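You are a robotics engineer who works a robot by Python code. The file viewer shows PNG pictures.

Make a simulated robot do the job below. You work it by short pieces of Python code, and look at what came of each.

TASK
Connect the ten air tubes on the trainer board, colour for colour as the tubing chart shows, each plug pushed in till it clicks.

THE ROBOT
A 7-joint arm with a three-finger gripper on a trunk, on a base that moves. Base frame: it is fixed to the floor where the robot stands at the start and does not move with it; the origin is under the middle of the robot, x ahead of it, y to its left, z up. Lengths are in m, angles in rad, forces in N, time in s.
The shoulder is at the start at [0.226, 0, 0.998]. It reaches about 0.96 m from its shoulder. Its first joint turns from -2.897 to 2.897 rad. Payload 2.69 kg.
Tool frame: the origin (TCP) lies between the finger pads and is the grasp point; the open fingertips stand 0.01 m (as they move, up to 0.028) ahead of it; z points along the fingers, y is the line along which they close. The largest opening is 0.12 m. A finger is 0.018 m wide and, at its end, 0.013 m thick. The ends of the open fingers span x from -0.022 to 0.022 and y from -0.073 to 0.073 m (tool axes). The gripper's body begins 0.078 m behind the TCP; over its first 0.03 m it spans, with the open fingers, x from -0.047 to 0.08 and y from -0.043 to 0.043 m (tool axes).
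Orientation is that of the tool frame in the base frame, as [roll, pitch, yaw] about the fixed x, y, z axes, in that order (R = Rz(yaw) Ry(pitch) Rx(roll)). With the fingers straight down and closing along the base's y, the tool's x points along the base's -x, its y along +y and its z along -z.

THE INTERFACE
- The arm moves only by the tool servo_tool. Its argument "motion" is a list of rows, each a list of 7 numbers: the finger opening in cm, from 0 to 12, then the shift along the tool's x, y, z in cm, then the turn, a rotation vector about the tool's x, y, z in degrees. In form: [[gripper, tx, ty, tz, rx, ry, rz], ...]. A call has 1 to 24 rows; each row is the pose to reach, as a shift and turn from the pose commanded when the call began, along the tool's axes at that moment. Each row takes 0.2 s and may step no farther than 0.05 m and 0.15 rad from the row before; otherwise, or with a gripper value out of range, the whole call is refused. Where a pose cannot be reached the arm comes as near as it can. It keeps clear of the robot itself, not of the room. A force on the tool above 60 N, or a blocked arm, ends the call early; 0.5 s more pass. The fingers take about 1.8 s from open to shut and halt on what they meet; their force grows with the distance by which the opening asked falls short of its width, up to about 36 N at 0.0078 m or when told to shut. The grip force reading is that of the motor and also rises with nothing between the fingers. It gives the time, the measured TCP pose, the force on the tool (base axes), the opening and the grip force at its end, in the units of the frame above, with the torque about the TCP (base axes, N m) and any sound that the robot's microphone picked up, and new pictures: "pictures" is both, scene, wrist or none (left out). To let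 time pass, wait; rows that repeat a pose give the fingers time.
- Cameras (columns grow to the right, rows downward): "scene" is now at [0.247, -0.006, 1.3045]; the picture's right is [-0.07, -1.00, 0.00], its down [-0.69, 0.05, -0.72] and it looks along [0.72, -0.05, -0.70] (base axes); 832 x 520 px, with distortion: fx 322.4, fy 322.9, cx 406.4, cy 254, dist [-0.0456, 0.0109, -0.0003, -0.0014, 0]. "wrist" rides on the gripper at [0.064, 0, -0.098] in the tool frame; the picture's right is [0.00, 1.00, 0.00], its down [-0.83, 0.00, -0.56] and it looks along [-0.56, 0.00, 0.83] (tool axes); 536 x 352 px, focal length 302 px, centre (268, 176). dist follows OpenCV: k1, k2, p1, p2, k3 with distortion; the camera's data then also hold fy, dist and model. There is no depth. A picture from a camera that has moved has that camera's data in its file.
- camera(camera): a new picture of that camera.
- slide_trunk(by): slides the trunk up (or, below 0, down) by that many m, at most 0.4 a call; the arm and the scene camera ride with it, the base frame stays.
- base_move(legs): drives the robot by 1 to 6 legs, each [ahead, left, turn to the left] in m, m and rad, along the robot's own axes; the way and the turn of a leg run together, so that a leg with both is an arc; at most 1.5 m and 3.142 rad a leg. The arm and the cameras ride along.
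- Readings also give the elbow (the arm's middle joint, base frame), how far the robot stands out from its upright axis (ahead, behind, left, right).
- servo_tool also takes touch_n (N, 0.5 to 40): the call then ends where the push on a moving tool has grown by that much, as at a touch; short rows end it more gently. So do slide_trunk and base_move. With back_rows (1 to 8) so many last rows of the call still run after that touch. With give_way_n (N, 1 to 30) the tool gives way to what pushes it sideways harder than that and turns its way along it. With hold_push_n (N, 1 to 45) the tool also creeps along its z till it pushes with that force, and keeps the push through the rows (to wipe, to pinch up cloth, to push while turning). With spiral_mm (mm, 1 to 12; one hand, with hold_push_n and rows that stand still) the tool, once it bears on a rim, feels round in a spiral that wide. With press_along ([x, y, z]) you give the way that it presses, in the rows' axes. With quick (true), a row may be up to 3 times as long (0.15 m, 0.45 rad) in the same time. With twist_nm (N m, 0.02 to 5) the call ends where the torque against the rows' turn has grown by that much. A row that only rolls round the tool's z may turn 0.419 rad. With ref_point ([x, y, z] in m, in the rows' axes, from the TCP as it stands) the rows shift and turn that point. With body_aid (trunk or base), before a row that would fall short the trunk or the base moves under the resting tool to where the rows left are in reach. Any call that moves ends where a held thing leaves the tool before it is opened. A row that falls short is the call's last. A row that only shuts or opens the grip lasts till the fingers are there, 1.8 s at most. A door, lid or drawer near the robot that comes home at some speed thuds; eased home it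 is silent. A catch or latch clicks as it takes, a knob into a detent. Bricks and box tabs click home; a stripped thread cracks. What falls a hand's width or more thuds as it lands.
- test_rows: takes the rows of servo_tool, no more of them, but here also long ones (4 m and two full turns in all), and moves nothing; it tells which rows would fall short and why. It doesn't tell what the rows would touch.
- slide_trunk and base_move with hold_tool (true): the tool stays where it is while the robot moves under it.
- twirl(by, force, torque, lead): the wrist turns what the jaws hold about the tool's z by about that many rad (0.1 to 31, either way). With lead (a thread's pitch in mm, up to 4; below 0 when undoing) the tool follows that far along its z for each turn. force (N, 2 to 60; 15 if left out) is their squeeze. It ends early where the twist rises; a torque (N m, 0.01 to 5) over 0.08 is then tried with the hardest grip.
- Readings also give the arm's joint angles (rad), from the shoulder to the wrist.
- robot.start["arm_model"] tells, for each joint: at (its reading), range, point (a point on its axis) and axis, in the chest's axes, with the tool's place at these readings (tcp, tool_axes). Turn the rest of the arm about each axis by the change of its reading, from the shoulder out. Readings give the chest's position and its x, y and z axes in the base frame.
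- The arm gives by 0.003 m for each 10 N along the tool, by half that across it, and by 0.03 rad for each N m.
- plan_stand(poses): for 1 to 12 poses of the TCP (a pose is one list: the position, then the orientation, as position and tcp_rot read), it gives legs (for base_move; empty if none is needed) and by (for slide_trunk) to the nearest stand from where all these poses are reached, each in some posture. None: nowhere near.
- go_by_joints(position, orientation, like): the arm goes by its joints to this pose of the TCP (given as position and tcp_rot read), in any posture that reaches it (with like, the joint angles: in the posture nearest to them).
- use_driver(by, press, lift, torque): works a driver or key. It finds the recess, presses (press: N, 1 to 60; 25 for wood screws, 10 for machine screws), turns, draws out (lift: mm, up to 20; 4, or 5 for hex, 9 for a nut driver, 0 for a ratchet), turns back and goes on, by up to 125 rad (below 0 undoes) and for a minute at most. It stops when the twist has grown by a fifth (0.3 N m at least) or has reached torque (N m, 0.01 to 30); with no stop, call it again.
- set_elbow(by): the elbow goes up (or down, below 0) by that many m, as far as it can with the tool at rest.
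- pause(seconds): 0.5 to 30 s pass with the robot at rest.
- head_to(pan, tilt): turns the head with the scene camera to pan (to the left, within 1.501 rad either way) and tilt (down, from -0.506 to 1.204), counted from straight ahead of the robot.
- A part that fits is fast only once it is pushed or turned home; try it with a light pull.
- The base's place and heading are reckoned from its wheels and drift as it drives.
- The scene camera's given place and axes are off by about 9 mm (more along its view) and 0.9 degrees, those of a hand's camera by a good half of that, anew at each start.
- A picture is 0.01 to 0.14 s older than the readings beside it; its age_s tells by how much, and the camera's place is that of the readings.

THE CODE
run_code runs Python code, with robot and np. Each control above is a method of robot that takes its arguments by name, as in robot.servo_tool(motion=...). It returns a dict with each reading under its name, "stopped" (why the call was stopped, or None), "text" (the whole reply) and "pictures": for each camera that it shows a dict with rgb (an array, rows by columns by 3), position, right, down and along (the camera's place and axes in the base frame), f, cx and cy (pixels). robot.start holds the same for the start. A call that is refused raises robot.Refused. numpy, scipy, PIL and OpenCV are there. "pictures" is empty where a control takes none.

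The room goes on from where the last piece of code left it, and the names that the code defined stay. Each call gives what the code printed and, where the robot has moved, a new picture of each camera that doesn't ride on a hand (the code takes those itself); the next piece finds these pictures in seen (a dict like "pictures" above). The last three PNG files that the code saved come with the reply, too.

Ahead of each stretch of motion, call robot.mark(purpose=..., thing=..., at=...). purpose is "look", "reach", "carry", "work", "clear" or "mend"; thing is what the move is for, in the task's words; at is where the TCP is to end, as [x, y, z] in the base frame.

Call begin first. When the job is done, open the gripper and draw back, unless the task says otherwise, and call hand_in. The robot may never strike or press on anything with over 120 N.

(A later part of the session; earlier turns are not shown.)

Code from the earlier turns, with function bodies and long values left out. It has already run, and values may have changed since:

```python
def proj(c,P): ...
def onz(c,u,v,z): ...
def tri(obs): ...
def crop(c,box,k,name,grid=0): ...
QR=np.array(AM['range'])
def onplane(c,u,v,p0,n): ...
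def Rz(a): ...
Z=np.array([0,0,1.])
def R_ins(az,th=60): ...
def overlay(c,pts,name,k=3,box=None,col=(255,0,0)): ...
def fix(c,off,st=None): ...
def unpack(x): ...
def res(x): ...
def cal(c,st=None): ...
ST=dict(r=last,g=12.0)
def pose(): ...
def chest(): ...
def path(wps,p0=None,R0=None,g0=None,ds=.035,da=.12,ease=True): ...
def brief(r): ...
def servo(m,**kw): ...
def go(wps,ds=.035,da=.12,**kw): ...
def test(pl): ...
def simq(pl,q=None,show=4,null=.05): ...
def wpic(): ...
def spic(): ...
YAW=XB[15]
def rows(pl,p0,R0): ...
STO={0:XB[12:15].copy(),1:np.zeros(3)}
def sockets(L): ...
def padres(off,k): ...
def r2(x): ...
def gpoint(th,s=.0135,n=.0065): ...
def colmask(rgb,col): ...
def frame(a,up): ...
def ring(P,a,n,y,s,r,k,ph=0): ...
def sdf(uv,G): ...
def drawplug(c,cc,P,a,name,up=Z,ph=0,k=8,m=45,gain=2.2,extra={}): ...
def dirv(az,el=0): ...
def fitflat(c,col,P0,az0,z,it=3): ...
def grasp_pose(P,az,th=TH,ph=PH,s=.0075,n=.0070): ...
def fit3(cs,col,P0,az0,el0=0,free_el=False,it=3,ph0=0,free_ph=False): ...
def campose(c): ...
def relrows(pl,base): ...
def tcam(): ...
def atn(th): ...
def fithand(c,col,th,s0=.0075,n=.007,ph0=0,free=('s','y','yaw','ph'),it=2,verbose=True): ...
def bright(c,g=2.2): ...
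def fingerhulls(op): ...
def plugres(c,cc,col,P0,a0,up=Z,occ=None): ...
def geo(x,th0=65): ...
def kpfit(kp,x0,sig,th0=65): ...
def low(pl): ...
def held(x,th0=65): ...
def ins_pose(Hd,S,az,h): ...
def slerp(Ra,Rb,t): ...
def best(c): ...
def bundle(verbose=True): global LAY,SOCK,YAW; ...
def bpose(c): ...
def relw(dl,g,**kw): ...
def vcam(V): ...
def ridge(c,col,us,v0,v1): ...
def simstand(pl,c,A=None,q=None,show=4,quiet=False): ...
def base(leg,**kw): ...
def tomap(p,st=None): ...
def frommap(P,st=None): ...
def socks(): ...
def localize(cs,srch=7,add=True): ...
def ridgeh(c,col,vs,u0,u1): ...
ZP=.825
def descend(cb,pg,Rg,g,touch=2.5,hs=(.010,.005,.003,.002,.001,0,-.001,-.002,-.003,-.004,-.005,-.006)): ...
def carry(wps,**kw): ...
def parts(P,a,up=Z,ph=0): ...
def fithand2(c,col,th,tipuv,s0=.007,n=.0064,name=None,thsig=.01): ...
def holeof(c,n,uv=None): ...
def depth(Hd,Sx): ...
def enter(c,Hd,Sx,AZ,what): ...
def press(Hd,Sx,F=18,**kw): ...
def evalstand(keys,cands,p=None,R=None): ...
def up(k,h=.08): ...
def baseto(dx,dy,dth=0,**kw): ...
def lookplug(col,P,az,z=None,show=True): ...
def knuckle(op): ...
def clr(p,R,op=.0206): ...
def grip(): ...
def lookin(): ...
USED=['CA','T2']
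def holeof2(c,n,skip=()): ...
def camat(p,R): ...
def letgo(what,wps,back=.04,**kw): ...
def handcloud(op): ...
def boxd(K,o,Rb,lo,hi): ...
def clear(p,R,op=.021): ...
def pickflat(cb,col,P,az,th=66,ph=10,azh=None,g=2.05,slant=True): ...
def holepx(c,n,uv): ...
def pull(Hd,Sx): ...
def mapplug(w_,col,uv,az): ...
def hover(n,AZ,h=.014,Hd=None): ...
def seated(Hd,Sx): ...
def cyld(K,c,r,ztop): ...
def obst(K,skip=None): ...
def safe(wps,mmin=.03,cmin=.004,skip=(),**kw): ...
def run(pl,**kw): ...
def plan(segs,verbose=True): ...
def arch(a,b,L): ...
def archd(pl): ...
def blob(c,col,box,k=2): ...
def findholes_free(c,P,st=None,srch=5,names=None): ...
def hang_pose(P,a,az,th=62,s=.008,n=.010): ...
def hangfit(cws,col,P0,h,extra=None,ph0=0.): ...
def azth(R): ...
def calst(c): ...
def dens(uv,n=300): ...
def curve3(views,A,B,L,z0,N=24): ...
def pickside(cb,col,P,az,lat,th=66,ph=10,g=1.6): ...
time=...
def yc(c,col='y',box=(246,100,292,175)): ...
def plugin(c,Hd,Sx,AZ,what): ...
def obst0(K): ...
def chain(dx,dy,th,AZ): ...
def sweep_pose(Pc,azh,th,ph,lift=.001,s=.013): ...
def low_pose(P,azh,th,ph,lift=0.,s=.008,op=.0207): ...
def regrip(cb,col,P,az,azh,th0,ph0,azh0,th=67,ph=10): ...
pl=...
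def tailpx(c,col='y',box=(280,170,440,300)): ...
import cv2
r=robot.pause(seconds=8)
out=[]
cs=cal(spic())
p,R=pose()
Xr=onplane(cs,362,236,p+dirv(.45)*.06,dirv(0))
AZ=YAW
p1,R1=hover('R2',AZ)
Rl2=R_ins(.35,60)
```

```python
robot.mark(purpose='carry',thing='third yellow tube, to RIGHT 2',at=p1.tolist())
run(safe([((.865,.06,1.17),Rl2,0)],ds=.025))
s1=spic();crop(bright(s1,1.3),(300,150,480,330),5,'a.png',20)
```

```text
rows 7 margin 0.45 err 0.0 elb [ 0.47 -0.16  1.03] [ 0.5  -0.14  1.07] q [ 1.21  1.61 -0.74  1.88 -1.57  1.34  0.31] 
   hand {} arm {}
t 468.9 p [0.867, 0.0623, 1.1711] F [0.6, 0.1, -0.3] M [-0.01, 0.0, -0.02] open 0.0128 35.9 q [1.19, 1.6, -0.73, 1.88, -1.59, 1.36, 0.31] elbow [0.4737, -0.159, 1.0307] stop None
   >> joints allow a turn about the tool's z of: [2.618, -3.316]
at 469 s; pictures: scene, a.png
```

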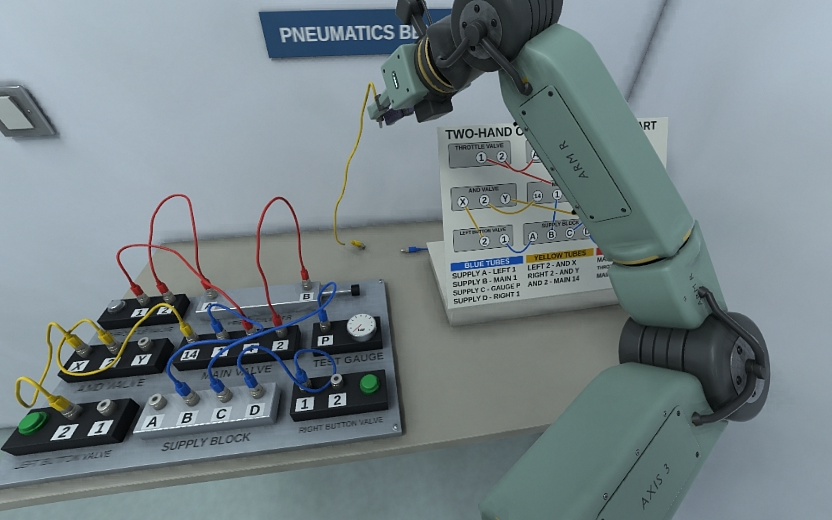

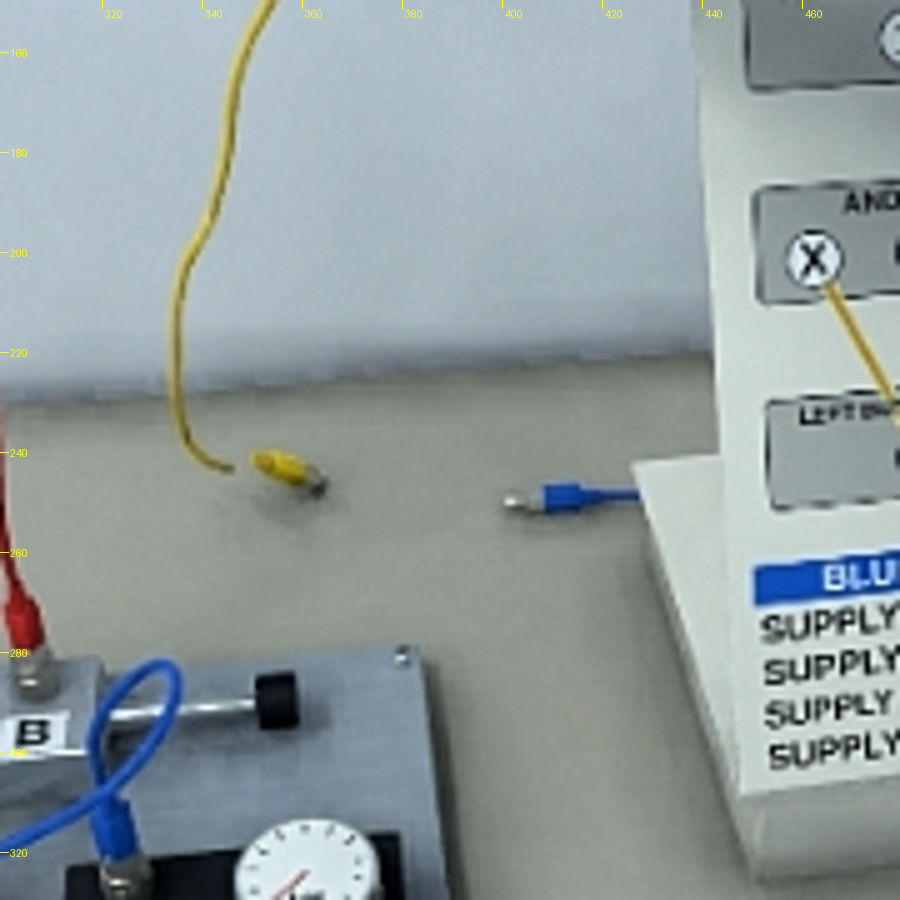

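```python
s1=spic();print(tailpx(s1),onz(cal(s1),*tailpx(s1),ZP))
th_=ST['r']['robot x, y, heading'][2];legs=[]
for dx,dy in ((-.20,-.025),(-.095,-.11)):
    v=Rz(-th_)@[dx,dy,0];legs.append([float(v[0]),float(v[1]),0])
r=robot.base_move(legs=legs);ST['r']=r;brief(r);print(r['robot x, y, heading'],r['chest position'])
k=max(STO)+1;STO[k]=STO[ST['stand']].copy();ST['stand']=k
s_=spic();c=wpic();localize([s_,c]);crop(c,(0,0,536,352),2.5,'a.png',20);crop(bright(c,1.5),(238,90,298,200),10,'b.png',10)
```

```text
(352, 273) [0.8985 0.1454 0.825 ]
t 473.5 p [0.571, -0.0775, 1.1715] F [0.2, -0.1, -1.0] M [0.0, 0.01, 0.02] open 0.0128 35.5 q [1.19, 1.6, -0.73, 1.88, -1.59, 1.36, 0.31] elbow [0.1764, -0.2984, 1.028] stop None
[-0.1784, 0.0546, -0.074] [-0.0527, 0.0448, 0.9907]
stand 13 [0.0009 0.0111 0.0115] n [['A']] rms 0.11 max 0.1
at 474 s; pictures: scene, a.png, b.png
```

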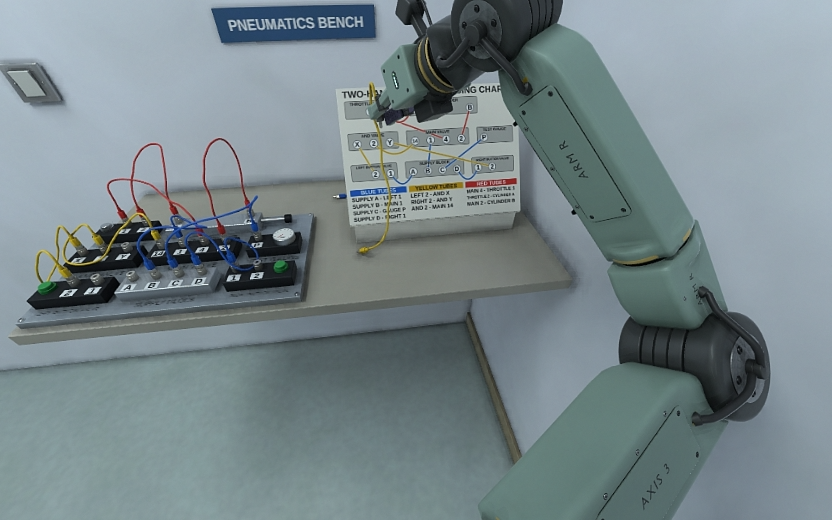

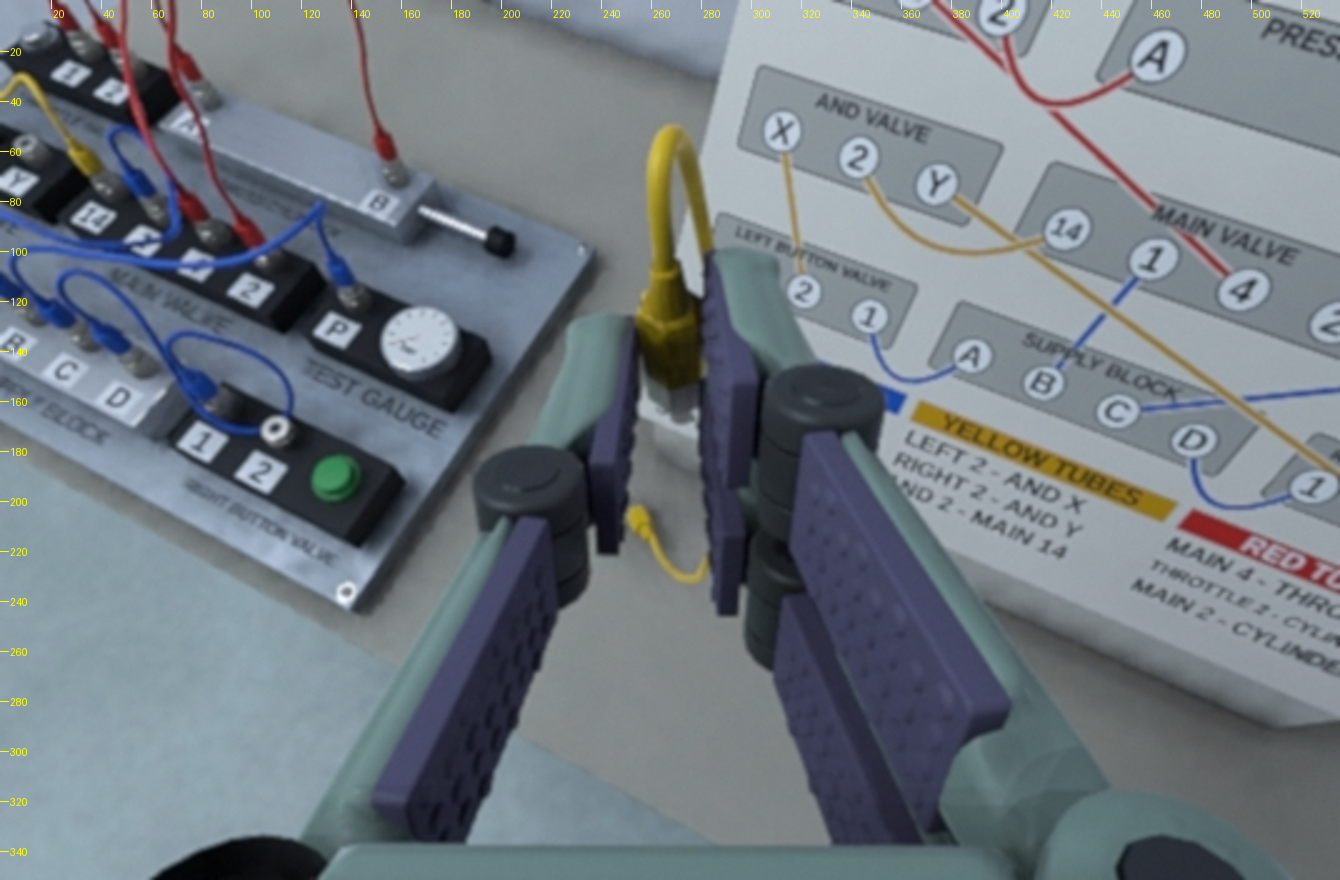

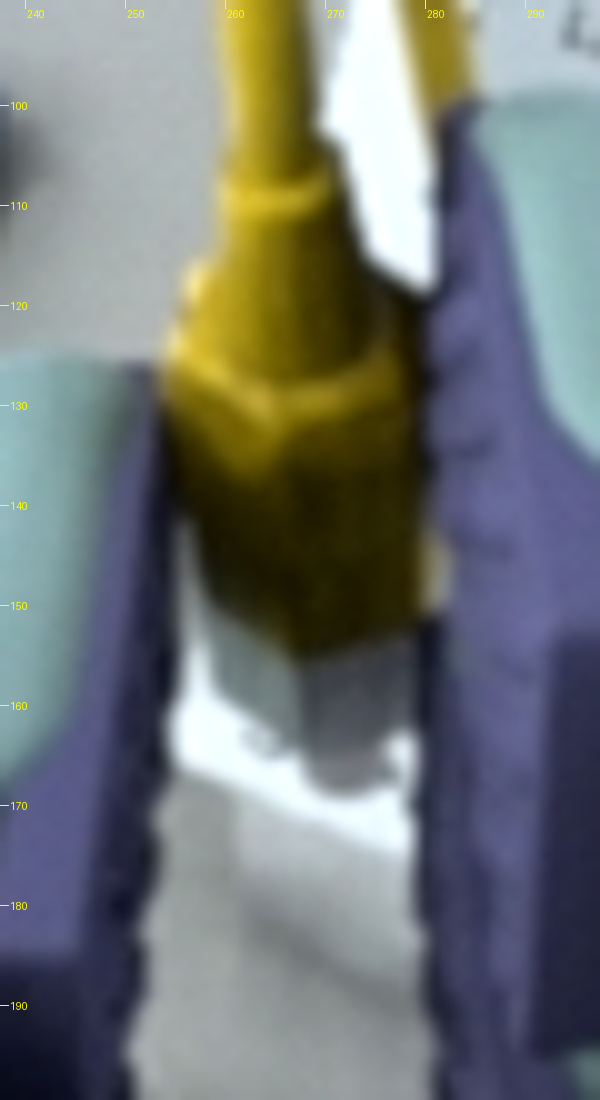

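```python
Hd=fithand2(c,'y',67,(272,169.2),n=.0064)
AZ=YAW+.02;p1,R1=hover('R2',AZ,Hd=Hd);p1=p1-R1[:,1]*.0005
w=[((.47,-.01,1.185),R_ins(-.05,56),0),((.425,.07,1.19),R_ins(-.5,56),0),((.435,.125,1.11),R_ins(-.55,56),0),((.51,.15,1.02),R_ins(-.4,60),0),((.575,.175,.955),slerp(R_ins(-.4,60),R1,.85),0),(p1,R1,0)]
pl=safe(w,mmin=-.001,skip=['R2'],ds=.03);r=test(pl)
robot.mark(purpose='carry',thing='third yellow tube, to RIGHT 2',at=p1.tolist())
if 'every row is in reach' in r['text']:
    run(pl);c=lookin()
```

```text
{'s': 8.65, 'y': -0.24, 'yaw': 4.88, 'ph': -12.55, 'n': 6.4, 'th': 65.92} tipres [0.1 0. ]
rows 22 margin 0.0 err 0.034 elb [ 0.13 -0.3   1.04] [ 0.34 -0.13  1.21] q [ 0.6   1.85 -1.6   2.24 -2.53  1.49  1.84] 
   hand {'button': 0.0251, 'blocks': 0.0332, 'sock': 0.0376, 'plugs': 0.019} arm {'side': 0.078}
Traceback (most recent call last):
  File "code190", line 4, in <module>
    pl=safe(w,mmin=-.001,skip=['R2'],ds=.03);r=test(pl)
  File "code70", line 21, in safe
    if E>1e-3 or m<mmin: raise RuntimeError('path not in reach')
                         ^^^^^^^^^^^^^^^^^^^^^^^^^^^^^^^^^^^^^^^
RuntimeError: path not in reach
at 474 s; pictures: none, as the robot has not moved
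```

```python
def tryw(w,**kw):
    pl=path(w,**kw);m,E,Qs=simstand(pl,chest()[0],quiet=True);Qs=np.array(Qs);mg=np.minimum(Qs-QR[:,0],QR[:,1]-Qs).min(0);print('E',round(E,4),'margins',mg.round(2));return pl,E
print(QR)
for x1,z1,a1,t1,a2,t2 in [(.425,1.19,-.3,48,-.45,48),(.43,1.19,-.15,52,-.35,52),(.43,1.20,-.1,45,-.3,45),(.44,1.2,-.2,50,-.35,52),(.43,1.2,0,50,-.2,48)]:
    w=[((.47,-.01,1.185),R_ins(.1,t1+4),0),((x1,.07,z1),R_ins(a1,t1),0),((.445,.125,1.11),R_ins(a2,t2),0),((.515,.15,1.02),R_ins(-.3,58),0),((.575,.175,.955),slerp(R_ins(-.3,58),R1,.85),0),(p1,R1,0)]
    print(x1,z1,a1,t1,a2,t2);pl,E=tryw(w,ds=.03)
    if E<1e-3: test(pl)
```

```text
[[-2.8623  2.8623]
 [-1.1519  2.1642]
 [-2.5656  2.5656]
 [ 0.0349  2.5656]
 [-2.8623  2.8623]
 [-2.0071  2.0071]
 [-3.002   3.002 ]]
0.425 1.19 -0.3 48 -0.45 48
E 0.0002 margins [1.58 0.   0.97 0.25 0.33 0.04 1.16]
every row is in reach
0.43 1.19 -0.15 52 -0.35 52
E 0.0002 margins [1.57 0.   0.96 0.25 0.33 0.14 1.15]
every row is in reach
0.43 1.2 -0.1 45 -0.3 45
E 0.0002 margins [1.59 0.   0.96 0.25 0.33 0.2  1.14]
every row is in reach
0.44 1.2 -0.2 50 -0.35 52
E 0.0002 margins [1.57 0.   0.96 0.25 0.33 0.14 1.15]
every row is in reach
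0.43 1.2 0 50 -0.2 48
E 0.0002 margins [1.58 0.   0.96 0.25 0.33 0.3  1.14]
every row is in reach
at 474 s; pictures: scene
```

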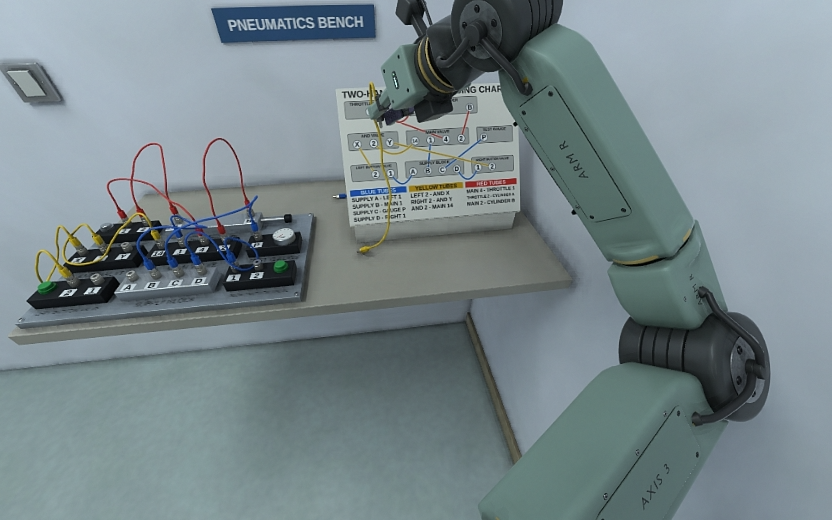

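```python
w=[((.475,-.01,1.195),R_ins(.1,57),0),((.425,.07,1.205),R_ins(-.17,53),0),((.44,.125,1.11),R_ins(-.35,52),0),((.515,.15,1.02),R_ins(-.3,58),0),((.575,.175,.955),slerp(R_ins(-.3,58),R1,.85),0),(p1,R1,0)]
pl=safe(w,mmin=-.001,skip=['R2'],ds=.03);r=test(pl)
robot.mark(purpose='carry',thing='third yellow tube, to RIGHT 2',at=p1.tolist())
if 'every row is in reach' in r['text']:
    run(pl);c=lookin()
```

```text
rows 22 margin 0.0 err 0.0002 elb [ 0.14 -0.3   1.04] [ 0.34 -0.15  1.22] q [ 0.6   1.84 -1.6   2.24 -2.54  1.5   1.84] 
   hand {'button': 0.0251, 'blocks': 0.0332, 'sock': 0.0376, 'plugs': 0.019} arm {'side': 0.079}
every row is in reach
t 478.7 p [0.5977, 0.1913, 0.928] F [-0.2, -0.1, -0.3] M [0.02, 0.02, 0.05] open 0.0128 35.7 q [0.61, 1.82, -1.59, 2.25, -2.55, 1.51, 1.82] elbow [0.3392, -0.1552, 1.0768] stop None
   >> joints allow a turn about the tool's z of: [1.571, -5.061]
at 479 s; pictures: scene, a.png, b.png
```

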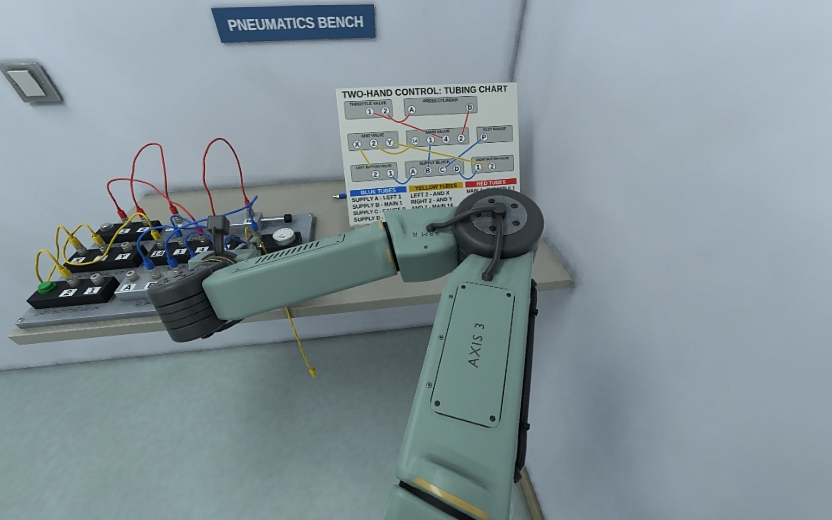

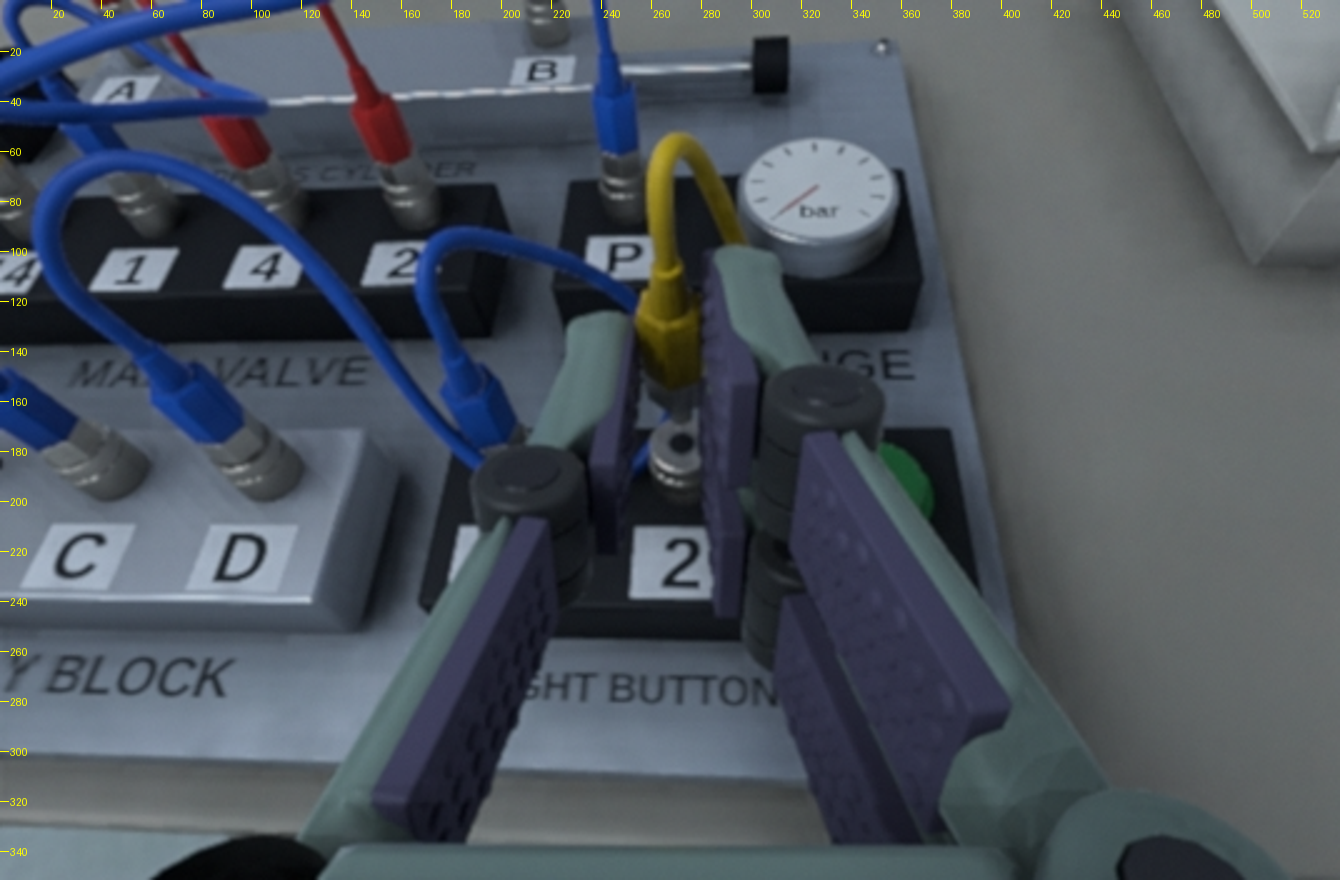

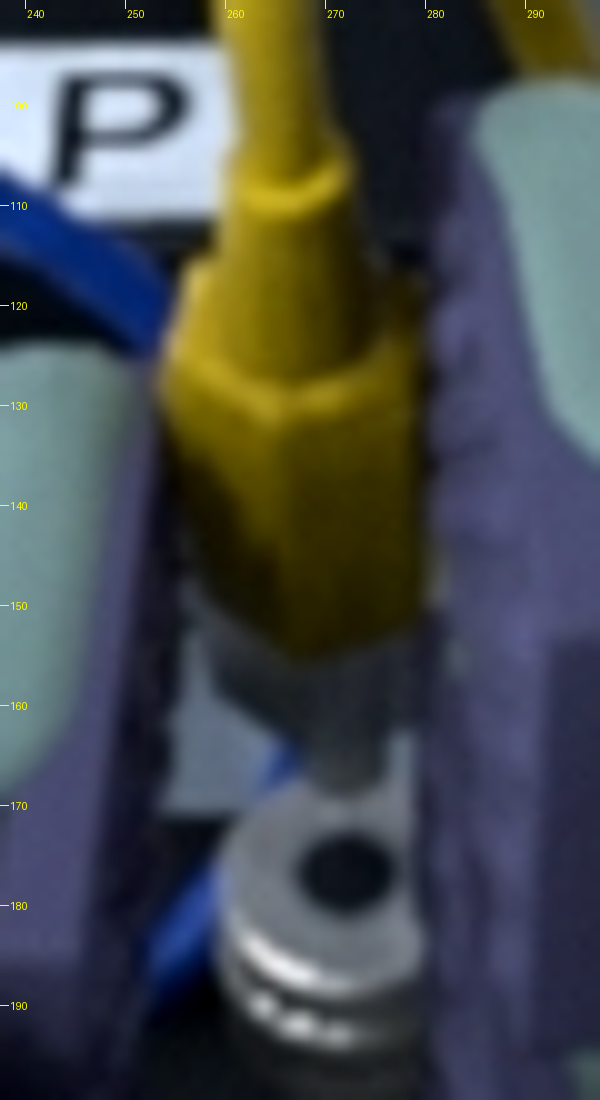

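```python
Hd=fithand2(c,'y',67,(272.2,169.2),n=.0064);Sx=holeof(c,'R2')
ok=plugin(c,Hd,Sx,AZ,'yellow plug into RIGHT 2')
print(ok and seated(Hd,Sx))
out=[]
for i in range(5):
    s_=spic();out.append(tailpx(s_,box=(270,340,350,420)));time.sleep(.1)
print(out);cs=cal(s_);crop(bright(s_,1.5),(270,335,350,405),10,'a.png',10)
```

```text
{'s': 8.1, 'y': 0.11, 'yaw': 4.42, 'ph': -17.72, 'n': 6.4, 'th': 66.51} tipres [0. 0.]
hole [272.2 177.1] map [270.6 175.7] d [-0.0011 -0.0009  0.    ]
t 481.5 p [0.6009, 0.1932, 0.9088] F [1.5, -0.9, -1.0] M [-0.03, 0.04, -0.05] open 0.0128 35.9 q [0.59, 1.79, -1.64, 2.25, -2.6, 1.52, 1.85] elbow [0.3477, -0.1561, 1.066] stop stopped in row 11: the force on the tool changed by as much as was asked; the commanded pose now lies on the row's line, as far along as the tool got
   >> joints allow a turn about the tool's z of: [1.571, -5.061]
   >> stopped in row 11: the force on the tool changed by as much as was asked; the commanded pose now lies on the row's line, as far along as the tool got
tip [ 0.0016  0.0008 -0.0048]
t 482.7 p [0.5988, 0.1925, 0.9028] F [0.0, -2.4, 13.6] M [-0.13, -0.31, -0.06] open 0.0128 36.0 q [0.58, 1.78, -1.67, 2.25, -2.65, 1.54, 1.87] elbow [0.3489, -0.149, 1.0594] stop None
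   >> mean force: [-1.81, -2.83, 8.7]
   >> joints allow a turn about the tool's z of: [1.571, -5.061]
   >> heard: snap
tip [ 0.0001 -0.0001 -0.0103]
t 483.6 p [0.5993, 0.1925, 0.9033] F [0.9, -2.0, -2.2] M [-0.08, 0.02, -0.07] open 0.0128 36.1 q [0.58, 1.78, -1.66, 2.24, -2.62, 1.53, 1.85] elbow [0.3481, -0.1517, 1.061] stop None
   >> mean force: [0.18, -2.49, -1.05]
   >> joints allow a turn about the tool's z of: [1.571, -5.061]
tip [-0.0001 -0.     -0.0104]
seat -0.0104 pull -1.05
True
[(308, 380), (308, 380), (308, 380), (308, 380), (308, 380)]
at 484 s; pictures: scene, c.png, a.png
```

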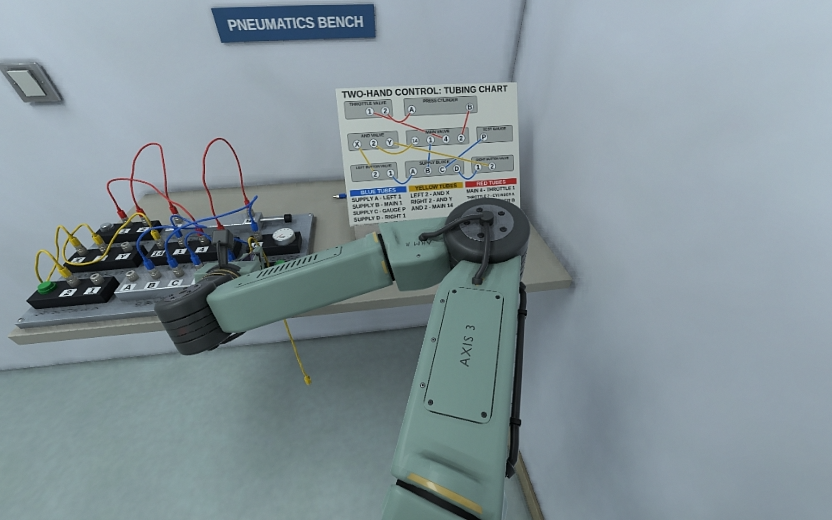

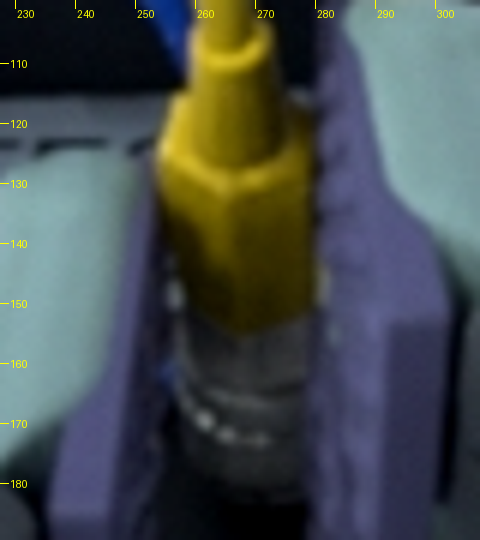

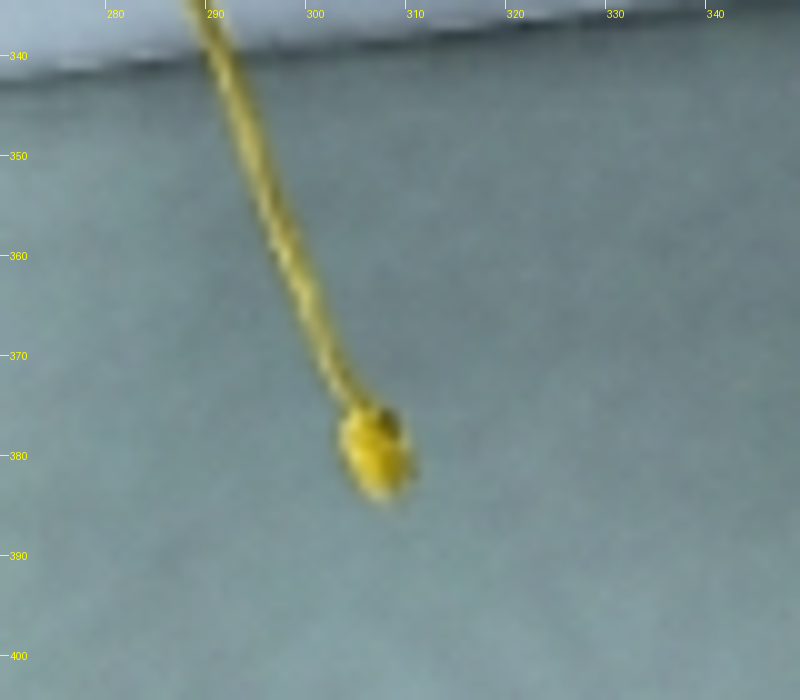

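```python
robot.mark(purpose='work',thing='yellow plug in RIGHT 2, light pull',at=(pose()[0]+Z*.0015).tolist())
r=relw([Z*.0015]*3,0);print(depth(Hd,Sx))
USED.append('R2')
dY=dirv(YAW-STO[ST['stand']][2]);E0=frommap([.489,-.448,.819])
Pg=onplane(cs,306.6,377.5,E0-dY*.025,dY);print(Pg)
p,R=pose();hh=R[:,2]*[1,1,0];hh/=np.linalg.norm(hh);ST['skip']=('R2','Y')
for AZh,th in [(-.25,62),(-.35,62),(-.45,62),(-.3,58)]:
    print('==',AZh,th)
    pg,Rg=hang_pose(Pg,-Z,AZh,th=th,n=.012);h=dirv(AZh)
    pl,E=tryw([(p-hh*.04+Z*.022,R,2),((.50,.20,.915),slerp(R,Rg,.4),2),((.465,.19,.80),slerp(R,Rg,.8),2),(pg-h*.04+Z*.035,Rg,2),(pg,Rg,2)])
    print(simstand(pl,chest()[0],quiet=True)[2][-1].round(2))
```

```text
t 484.3 p [0.6005, 0.1922, 0.903] F [-1.5, -2.9, -6.3] M [-0.09, 0.18, -0.08] open 0.0128 36.2 q [0.58, 1.78, -1.65, 2.24, -2.61, 1.53, 1.84] elbow [0.3489, -0.1511, 1.0664] stop None
   >> mean force: [-1.2, -2.46, -5.91]
   >> joints allow a turn about the tool's z of: [1.571, -5.061]
[ 0.0008 -0.0004 -0.0109]
[0.5176 0.149  0.5953]
== -0.25 62
E 0.0002 margins [2.27 0.32 0.11 0.07 0.   0.07 0.44]
[ 0.19  1.55 -2.45  2.13 -2.86  1.74  2.55]
== -0.35 62
E 0.0 margins [2.27 0.32 0.15 0.1  0.11 0.02 0.38]
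[ 0.15  1.53 -2.42  2.08 -2.75  1.79  2.59]
== -0.45 62
E 0.0002 margins [2.27 0.32 0.17 0.13 0.23 0.   0.32]
[ 0.1   1.53 -2.39  2.03 -2.63  1.82  2.65]
== -0.3 58
E 0.0 margins [2.27 0.33 0.18 0.09 0.08 0.09 0.47]
[ 0.23  1.54 -2.38  2.13 -2.78  1.71  2.51]
at 484 s; pictures: scene
```

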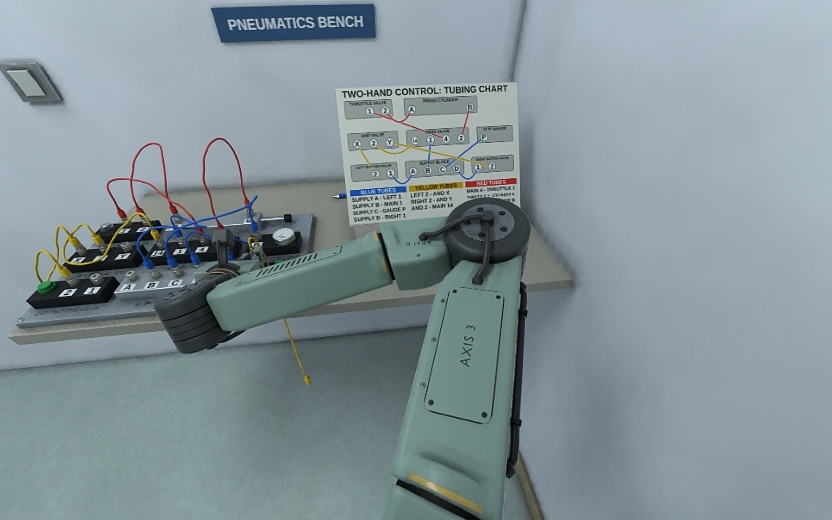

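```python
import inspect
p,R=pose();print(p,Pg,ST['r']['joint angles'])
AZh=-.3;th=58
h=dirv(AZh)
pg,Rg=hang_pose(Pg,-Z,AZh,th,n=.012)
print(pg,Rg.round(2))
w=[(p-R[:,2]*[1,1,0]/np.linalg.norm(R[:2,2])*.04+Z*.022,R,2.3),((.50,.20,.915),slerp(R,Rg,.4),2.3),((.465,.19,.80),slerp(R,Rg,.8),2.4),(pg-h*.04+Z*.035,Rg,2.4)]
pl,E=tryw(w+[(pg,Rg,2.4)],g0=2.3)
s_=spic();crop(s_,(200,200,480,460),4,'a.png',20)
```

```text
[0.6005 0.1922 0.903 ] [0.5176 0.149  0.5953] [0.579, 1.78, -1.649, 2.241, -2.606, 1.531, 1.845]
[0.4952 0.1559 0.5995] [[ 0.51 -0.3   0.81]
 [-0.16 -0.96 -0.25]
 [ 0.85  0.   -0.53]]
E 0.0 margins [2.27 0.33 0.18 0.09 0.08 0.09 0.47]
at 484 s; pictures: a.png
```

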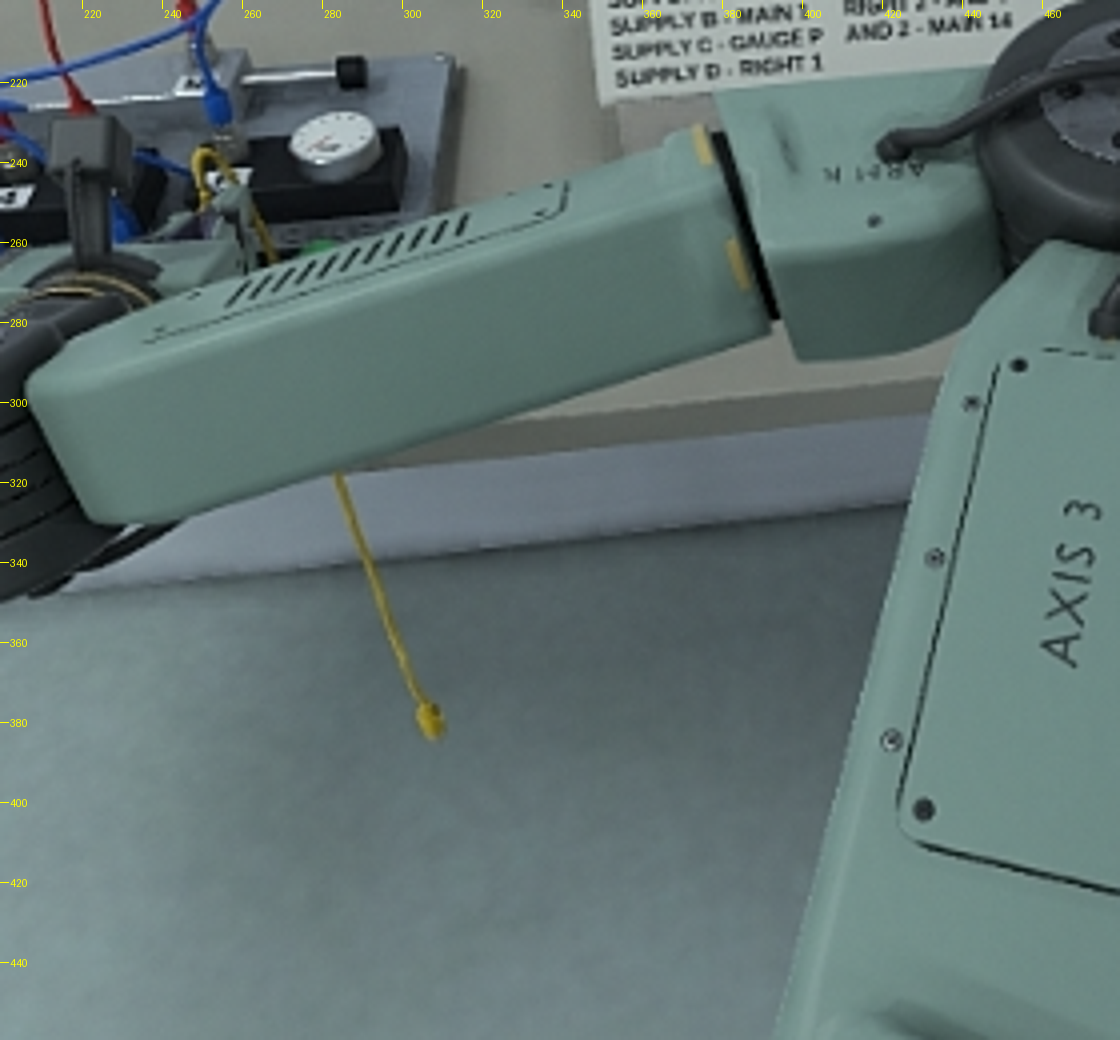

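```python
cs=s_
pl0=safe(w,g0=2.3,skip=['R2'],mmin=0)
t=test(pl0)
if 'every row is in reach' in t['text']:
    pl=letgo('yellow plug in RIGHT 2',w[1:],skip=['R2'],mmin=0)
    robot.mark(purpose='reach',thing='hanging yellow plug for AND Y',at=pg.tolist())
    run(pl)
    c=wpic();crop(c,(0,0,536,352),2.5,'a.png',20)
    print(proj(cal(best(c)),Pg))
```

```text
rows 14 margin 0.09 err 0.0 elb [ 0.34 -0.15  0.97] [ 0.4  -0.04  1.09] q [ 0.2   1.57 -2.33  2.26 -2.72  1.84  2.54] 
   hand {'button': 0.0139, 'blocks': 0.0188, 'sock': 0.0282, 'plugs': 0.0185} arm {}
every row is in reach
rows 14 margin 0.09 err 0.0 elb [ 0.34 -0.15  0.97] [ 0.4  -0.04  1.09] q [ 0.2   1.57 -2.33  2.26 -2.72  1.84  2.54] 
   hand {'button': 0.0139, 'blocks': 0.0188, 'sock': 0.0282, 'plugs': 0.0185} arm {}
t 485.5 p [0.6, 0.194, 0.9041] F [0.4, 0.0, -0.1] M [0.01, 0.01, 0.02] open 0.0233 0.0 q [0.58, 1.78, -1.65, 2.24, -2.62, 1.53, 1.85] elbow [0.3489, -0.1511, 1.0664] stop None
   >> joints allow a turn about the tool's z of: [1.571, -5.061]
t 488.7 p [0.4562, 0.1653, 0.6329] F [0.7, 0.5, -0.2] M [-0.02, 0.05, 0.0] open 0.0233 0.1 q [0.17, 1.61, -2.36, 2.26, -2.69, 1.82, 2.6] elbow [0.4019, -0.0236, 0.9776] stop None
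   >> joints allow a turn about the tool's z of: [0.524, -5.76]
[[264.3448 104.4278]]
at 489 s; pictures: scene, a.png
```

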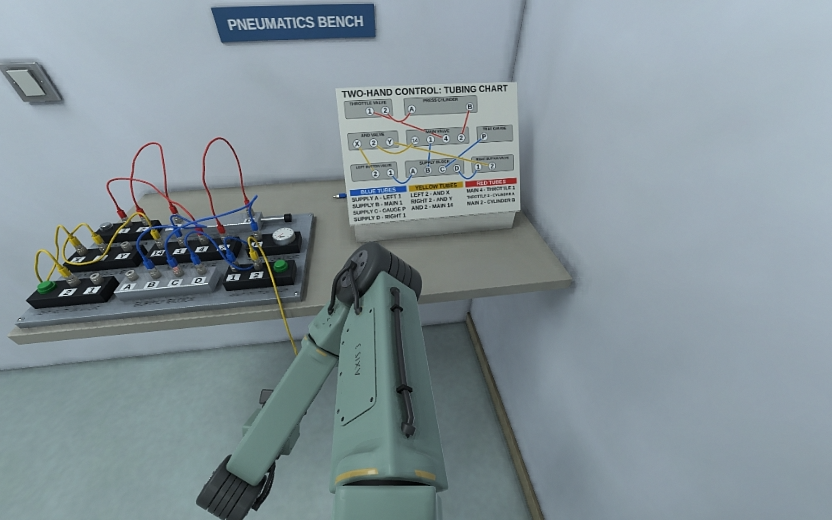

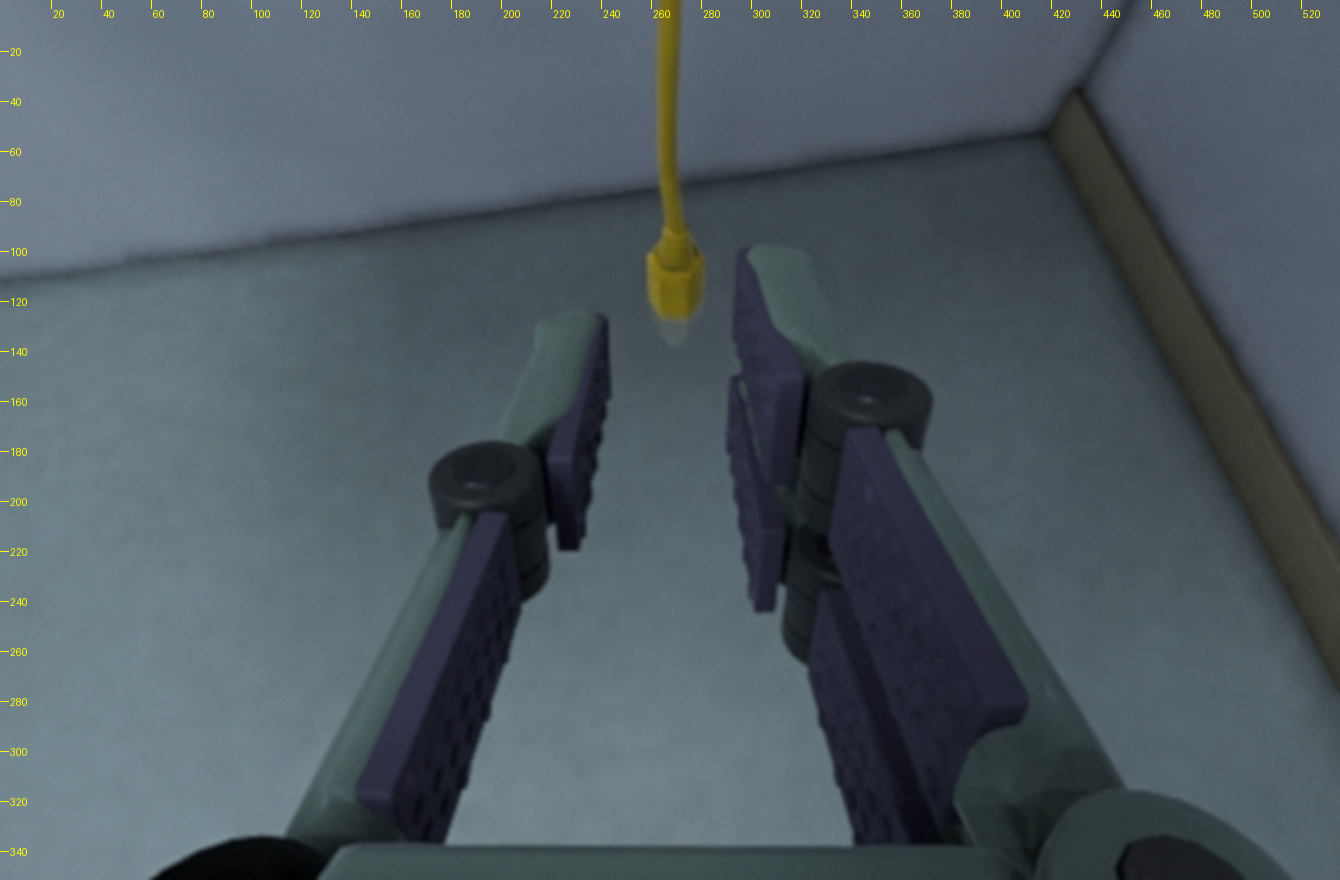

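```python
cw=c
Pt,res=tri([(calst(cs),306.6,377.5),(cal(best(cw)),269.7,102)]);print(Pt,res)
P,a,ph=hangfit([cw],'y',Pt,h,ph0=0,extra=[(calst(cs),0,np.array([306.6,377.5]),1.)])
P2,a2,ph2=hangfit([cw],'y',Pt,h,ph0=0)
drawplug(cw,cal(best(cw)),P,a,'b.png',up=-h,ph=ph,m=30,k=12,gain=1.5)
c2=wpic();crop(bright(c2,1.5),(238,70,298,150),10,'c.png',10)
```

```text
[0.5014 0.1519 0.6223] [0.0024, 0.0024]
hang [ 0.514   0.1479  0.6028 -0.0066  0.0032  0.0458] rms 0.118
hang [ 0.5146  0.1476  0.6019 -0.0168  0.0036  0.045 ] rms 0.045
at 489 s; pictures: b.png, c.png
```

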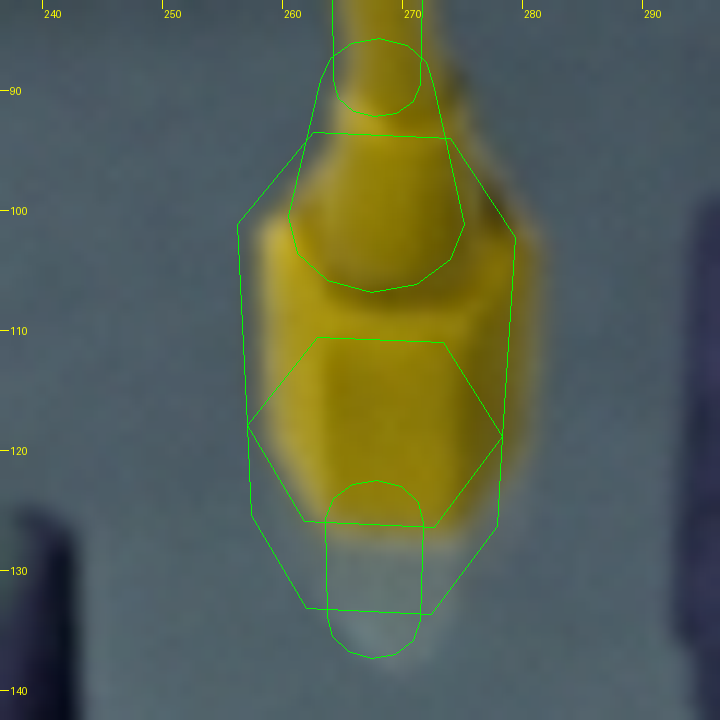

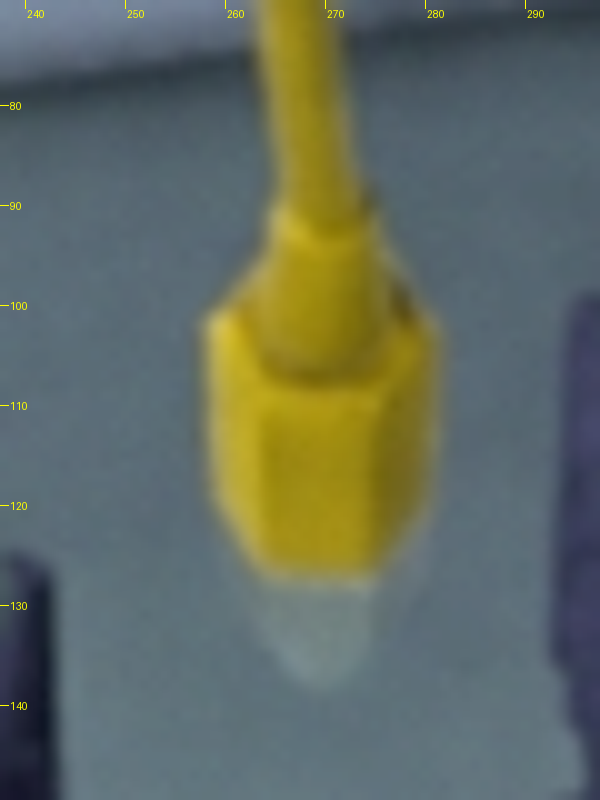

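```python
Ph=P+np.array([0,.0005,0])
pg,Rg=hang_pose(Ph,-Z,AZh,th,n=.012)
pl=safe([(pg,Rg,2.4)],ds=.02,mmin=0);test(pl)
robot.mark(purpose='reach',thing='hanging yellow plug for AND Y',at=pg.tolist())
run(pl)
cw2=wpic();crop(bright(cw2,1.5),(218,80,318,200),8,'a.png',10)
P,a,ph=hangfit([cw,cw2],'y',Ph,h,ph0=0)
P2,a2,ph2=hangfit([cw2],'y',Ph,h,ph0=0)
pg2,_=hang_pose(P,-Z,AZh,th,n=.012);print('shift (tool)',((pg2-pose()[0])@Rg).round(4),(pg2-pose()[0]).round(4))
```

```text
rows 5 margin 0.1 err 0.0 elb [ 0.4  -0.04  0.96] [ 0.4  -0.03  0.98] q [ 0.21  1.57 -2.39  2.15 -2.76  1.72  2.53] 
   hand {} arm {}
every row is in reach
t 490.2 p [0.4924, 0.1559, 0.608] F [0.6, -0.5, 0.2] M [-0.01, -0.03, -0.01] open 0.0233 0.1 q [0.19, 1.6, -2.4, 2.16, -2.73, 1.7, 2.56] elbow [0.3989, -0.0363, 0.9766] stop None
   >> joints allow a turn about the tool's z of: [0.524, -5.76]
hang [ 0.5142  0.1475  0.601   0.0259  0.0048 -0.0155] rms 0.109
hang [ 0.5199  0.1454  0.592  -0.1009  0.007  -0.0013] rms 0.083
shift (tool) [-0.0024  0.0016  0.0014] [-0.0005 -0.0015 -0.0028]
at 490 s; pictures: scene, a.png
```

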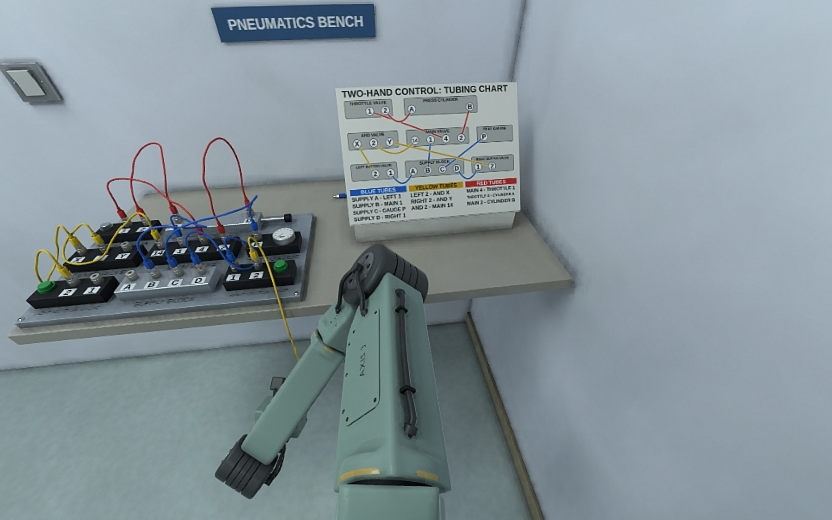

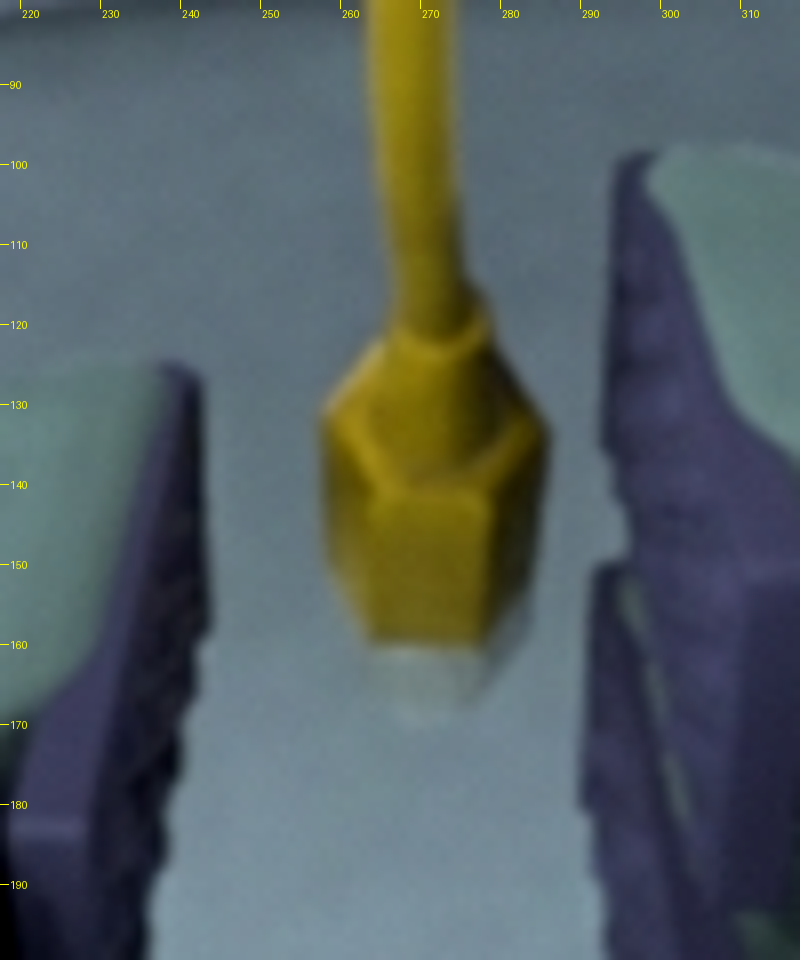

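```python
for cc_,nm in [(cal(cw),'cw'),(cal(cw2),'cw2')]:
  for PP in [Ph,P,P2]:
    X=parts(PP,-Z,-h,0);k0=list(X.keys());uv=proj(cc_,X[k0[0]]);print(nm,k0[0],uv[:,0].min().round(1),uv[:,0].max().round(1),(uv[:,0].max()-uv[:,0].min()).round(1),uv[:,1].min().round(1),uv[:,1].max().round(1),proj(cc_,PP)[0].round(1))
for c_,v in [(cw,103),(cw,108),(cw2,134),(cw2,140)]:
    row=c_['rgb'][v-1:v+2,250:292].astype(float).mean(0);y=(row[:,0]+row[:,1])/2-row[:,2];print(v,np.round(y).astype(int).tolist())
```

```text
cw body 257.4 280.4 23.0 95.0 127.2 [268.9 102.2]
cw body 258.8 281.5 22.8 96.2 128.1 [270.2 103.4]
cw body 259.9 281.4 21.5 97.7 127.8 [270.6 104.5]
cw2 body 255.0 284.3 29.3 121.0 159.4 [269.7 130.9]
cw2 body 256.7 285.6 28.9 122.2 160.1 [271.2 132. ]
cw2 body 258.1 285.0 26.9 122.1 157.5 [271.6 131.2]
103 [-12, -12, -12, -12, -12, -12, -10, 0, 23, 55, 81, 93, 92, 82, 74, 73, 76, 79, 80, 80, 78, 74, 69, 64, 59, 55, 56, 62, 65, 60, 44, 23, 4, -7, -11, -12, -12, -12, -12, -12, -11, -12]
108 [-11, -11, -12, -12, -12, -12, -10, -1, 19, 46, 71, 85, 91, 92, 90, 86, 81, 76, 74, 73, 72, 70, 70, 70, 72, 74, 73, 70, 65, 57, 45, 25, 6, -6, -11, -12, -12, -12, -12, -12, -11, -11]
134 [-12, -12, -12, -12, -12, -11, -6, 5, 27, 51, 70, 79, 82, 81, 76, 72, 71, 72, 72, 72, 70, 68, 65, 60, 53, 46, 39, 33, 29, 28, 33, 40, 45, 42, 33, 19, 4, -7, -12, -14, -13, -13]
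140 [-12, -13, -12, -12, -12, -12, -10, -1, 15, 32, 44, 50, 57, 64, 73, 77, 77, 74, 69, 64, 60, 60, 59, 59, 57, 58, 58, 58, 55, 50, 42, 33, 25, 18, 12, 4, -4, -10, -12, -12, -12, -12]
at 490 s; pictures: none, as the robot has not moved
```

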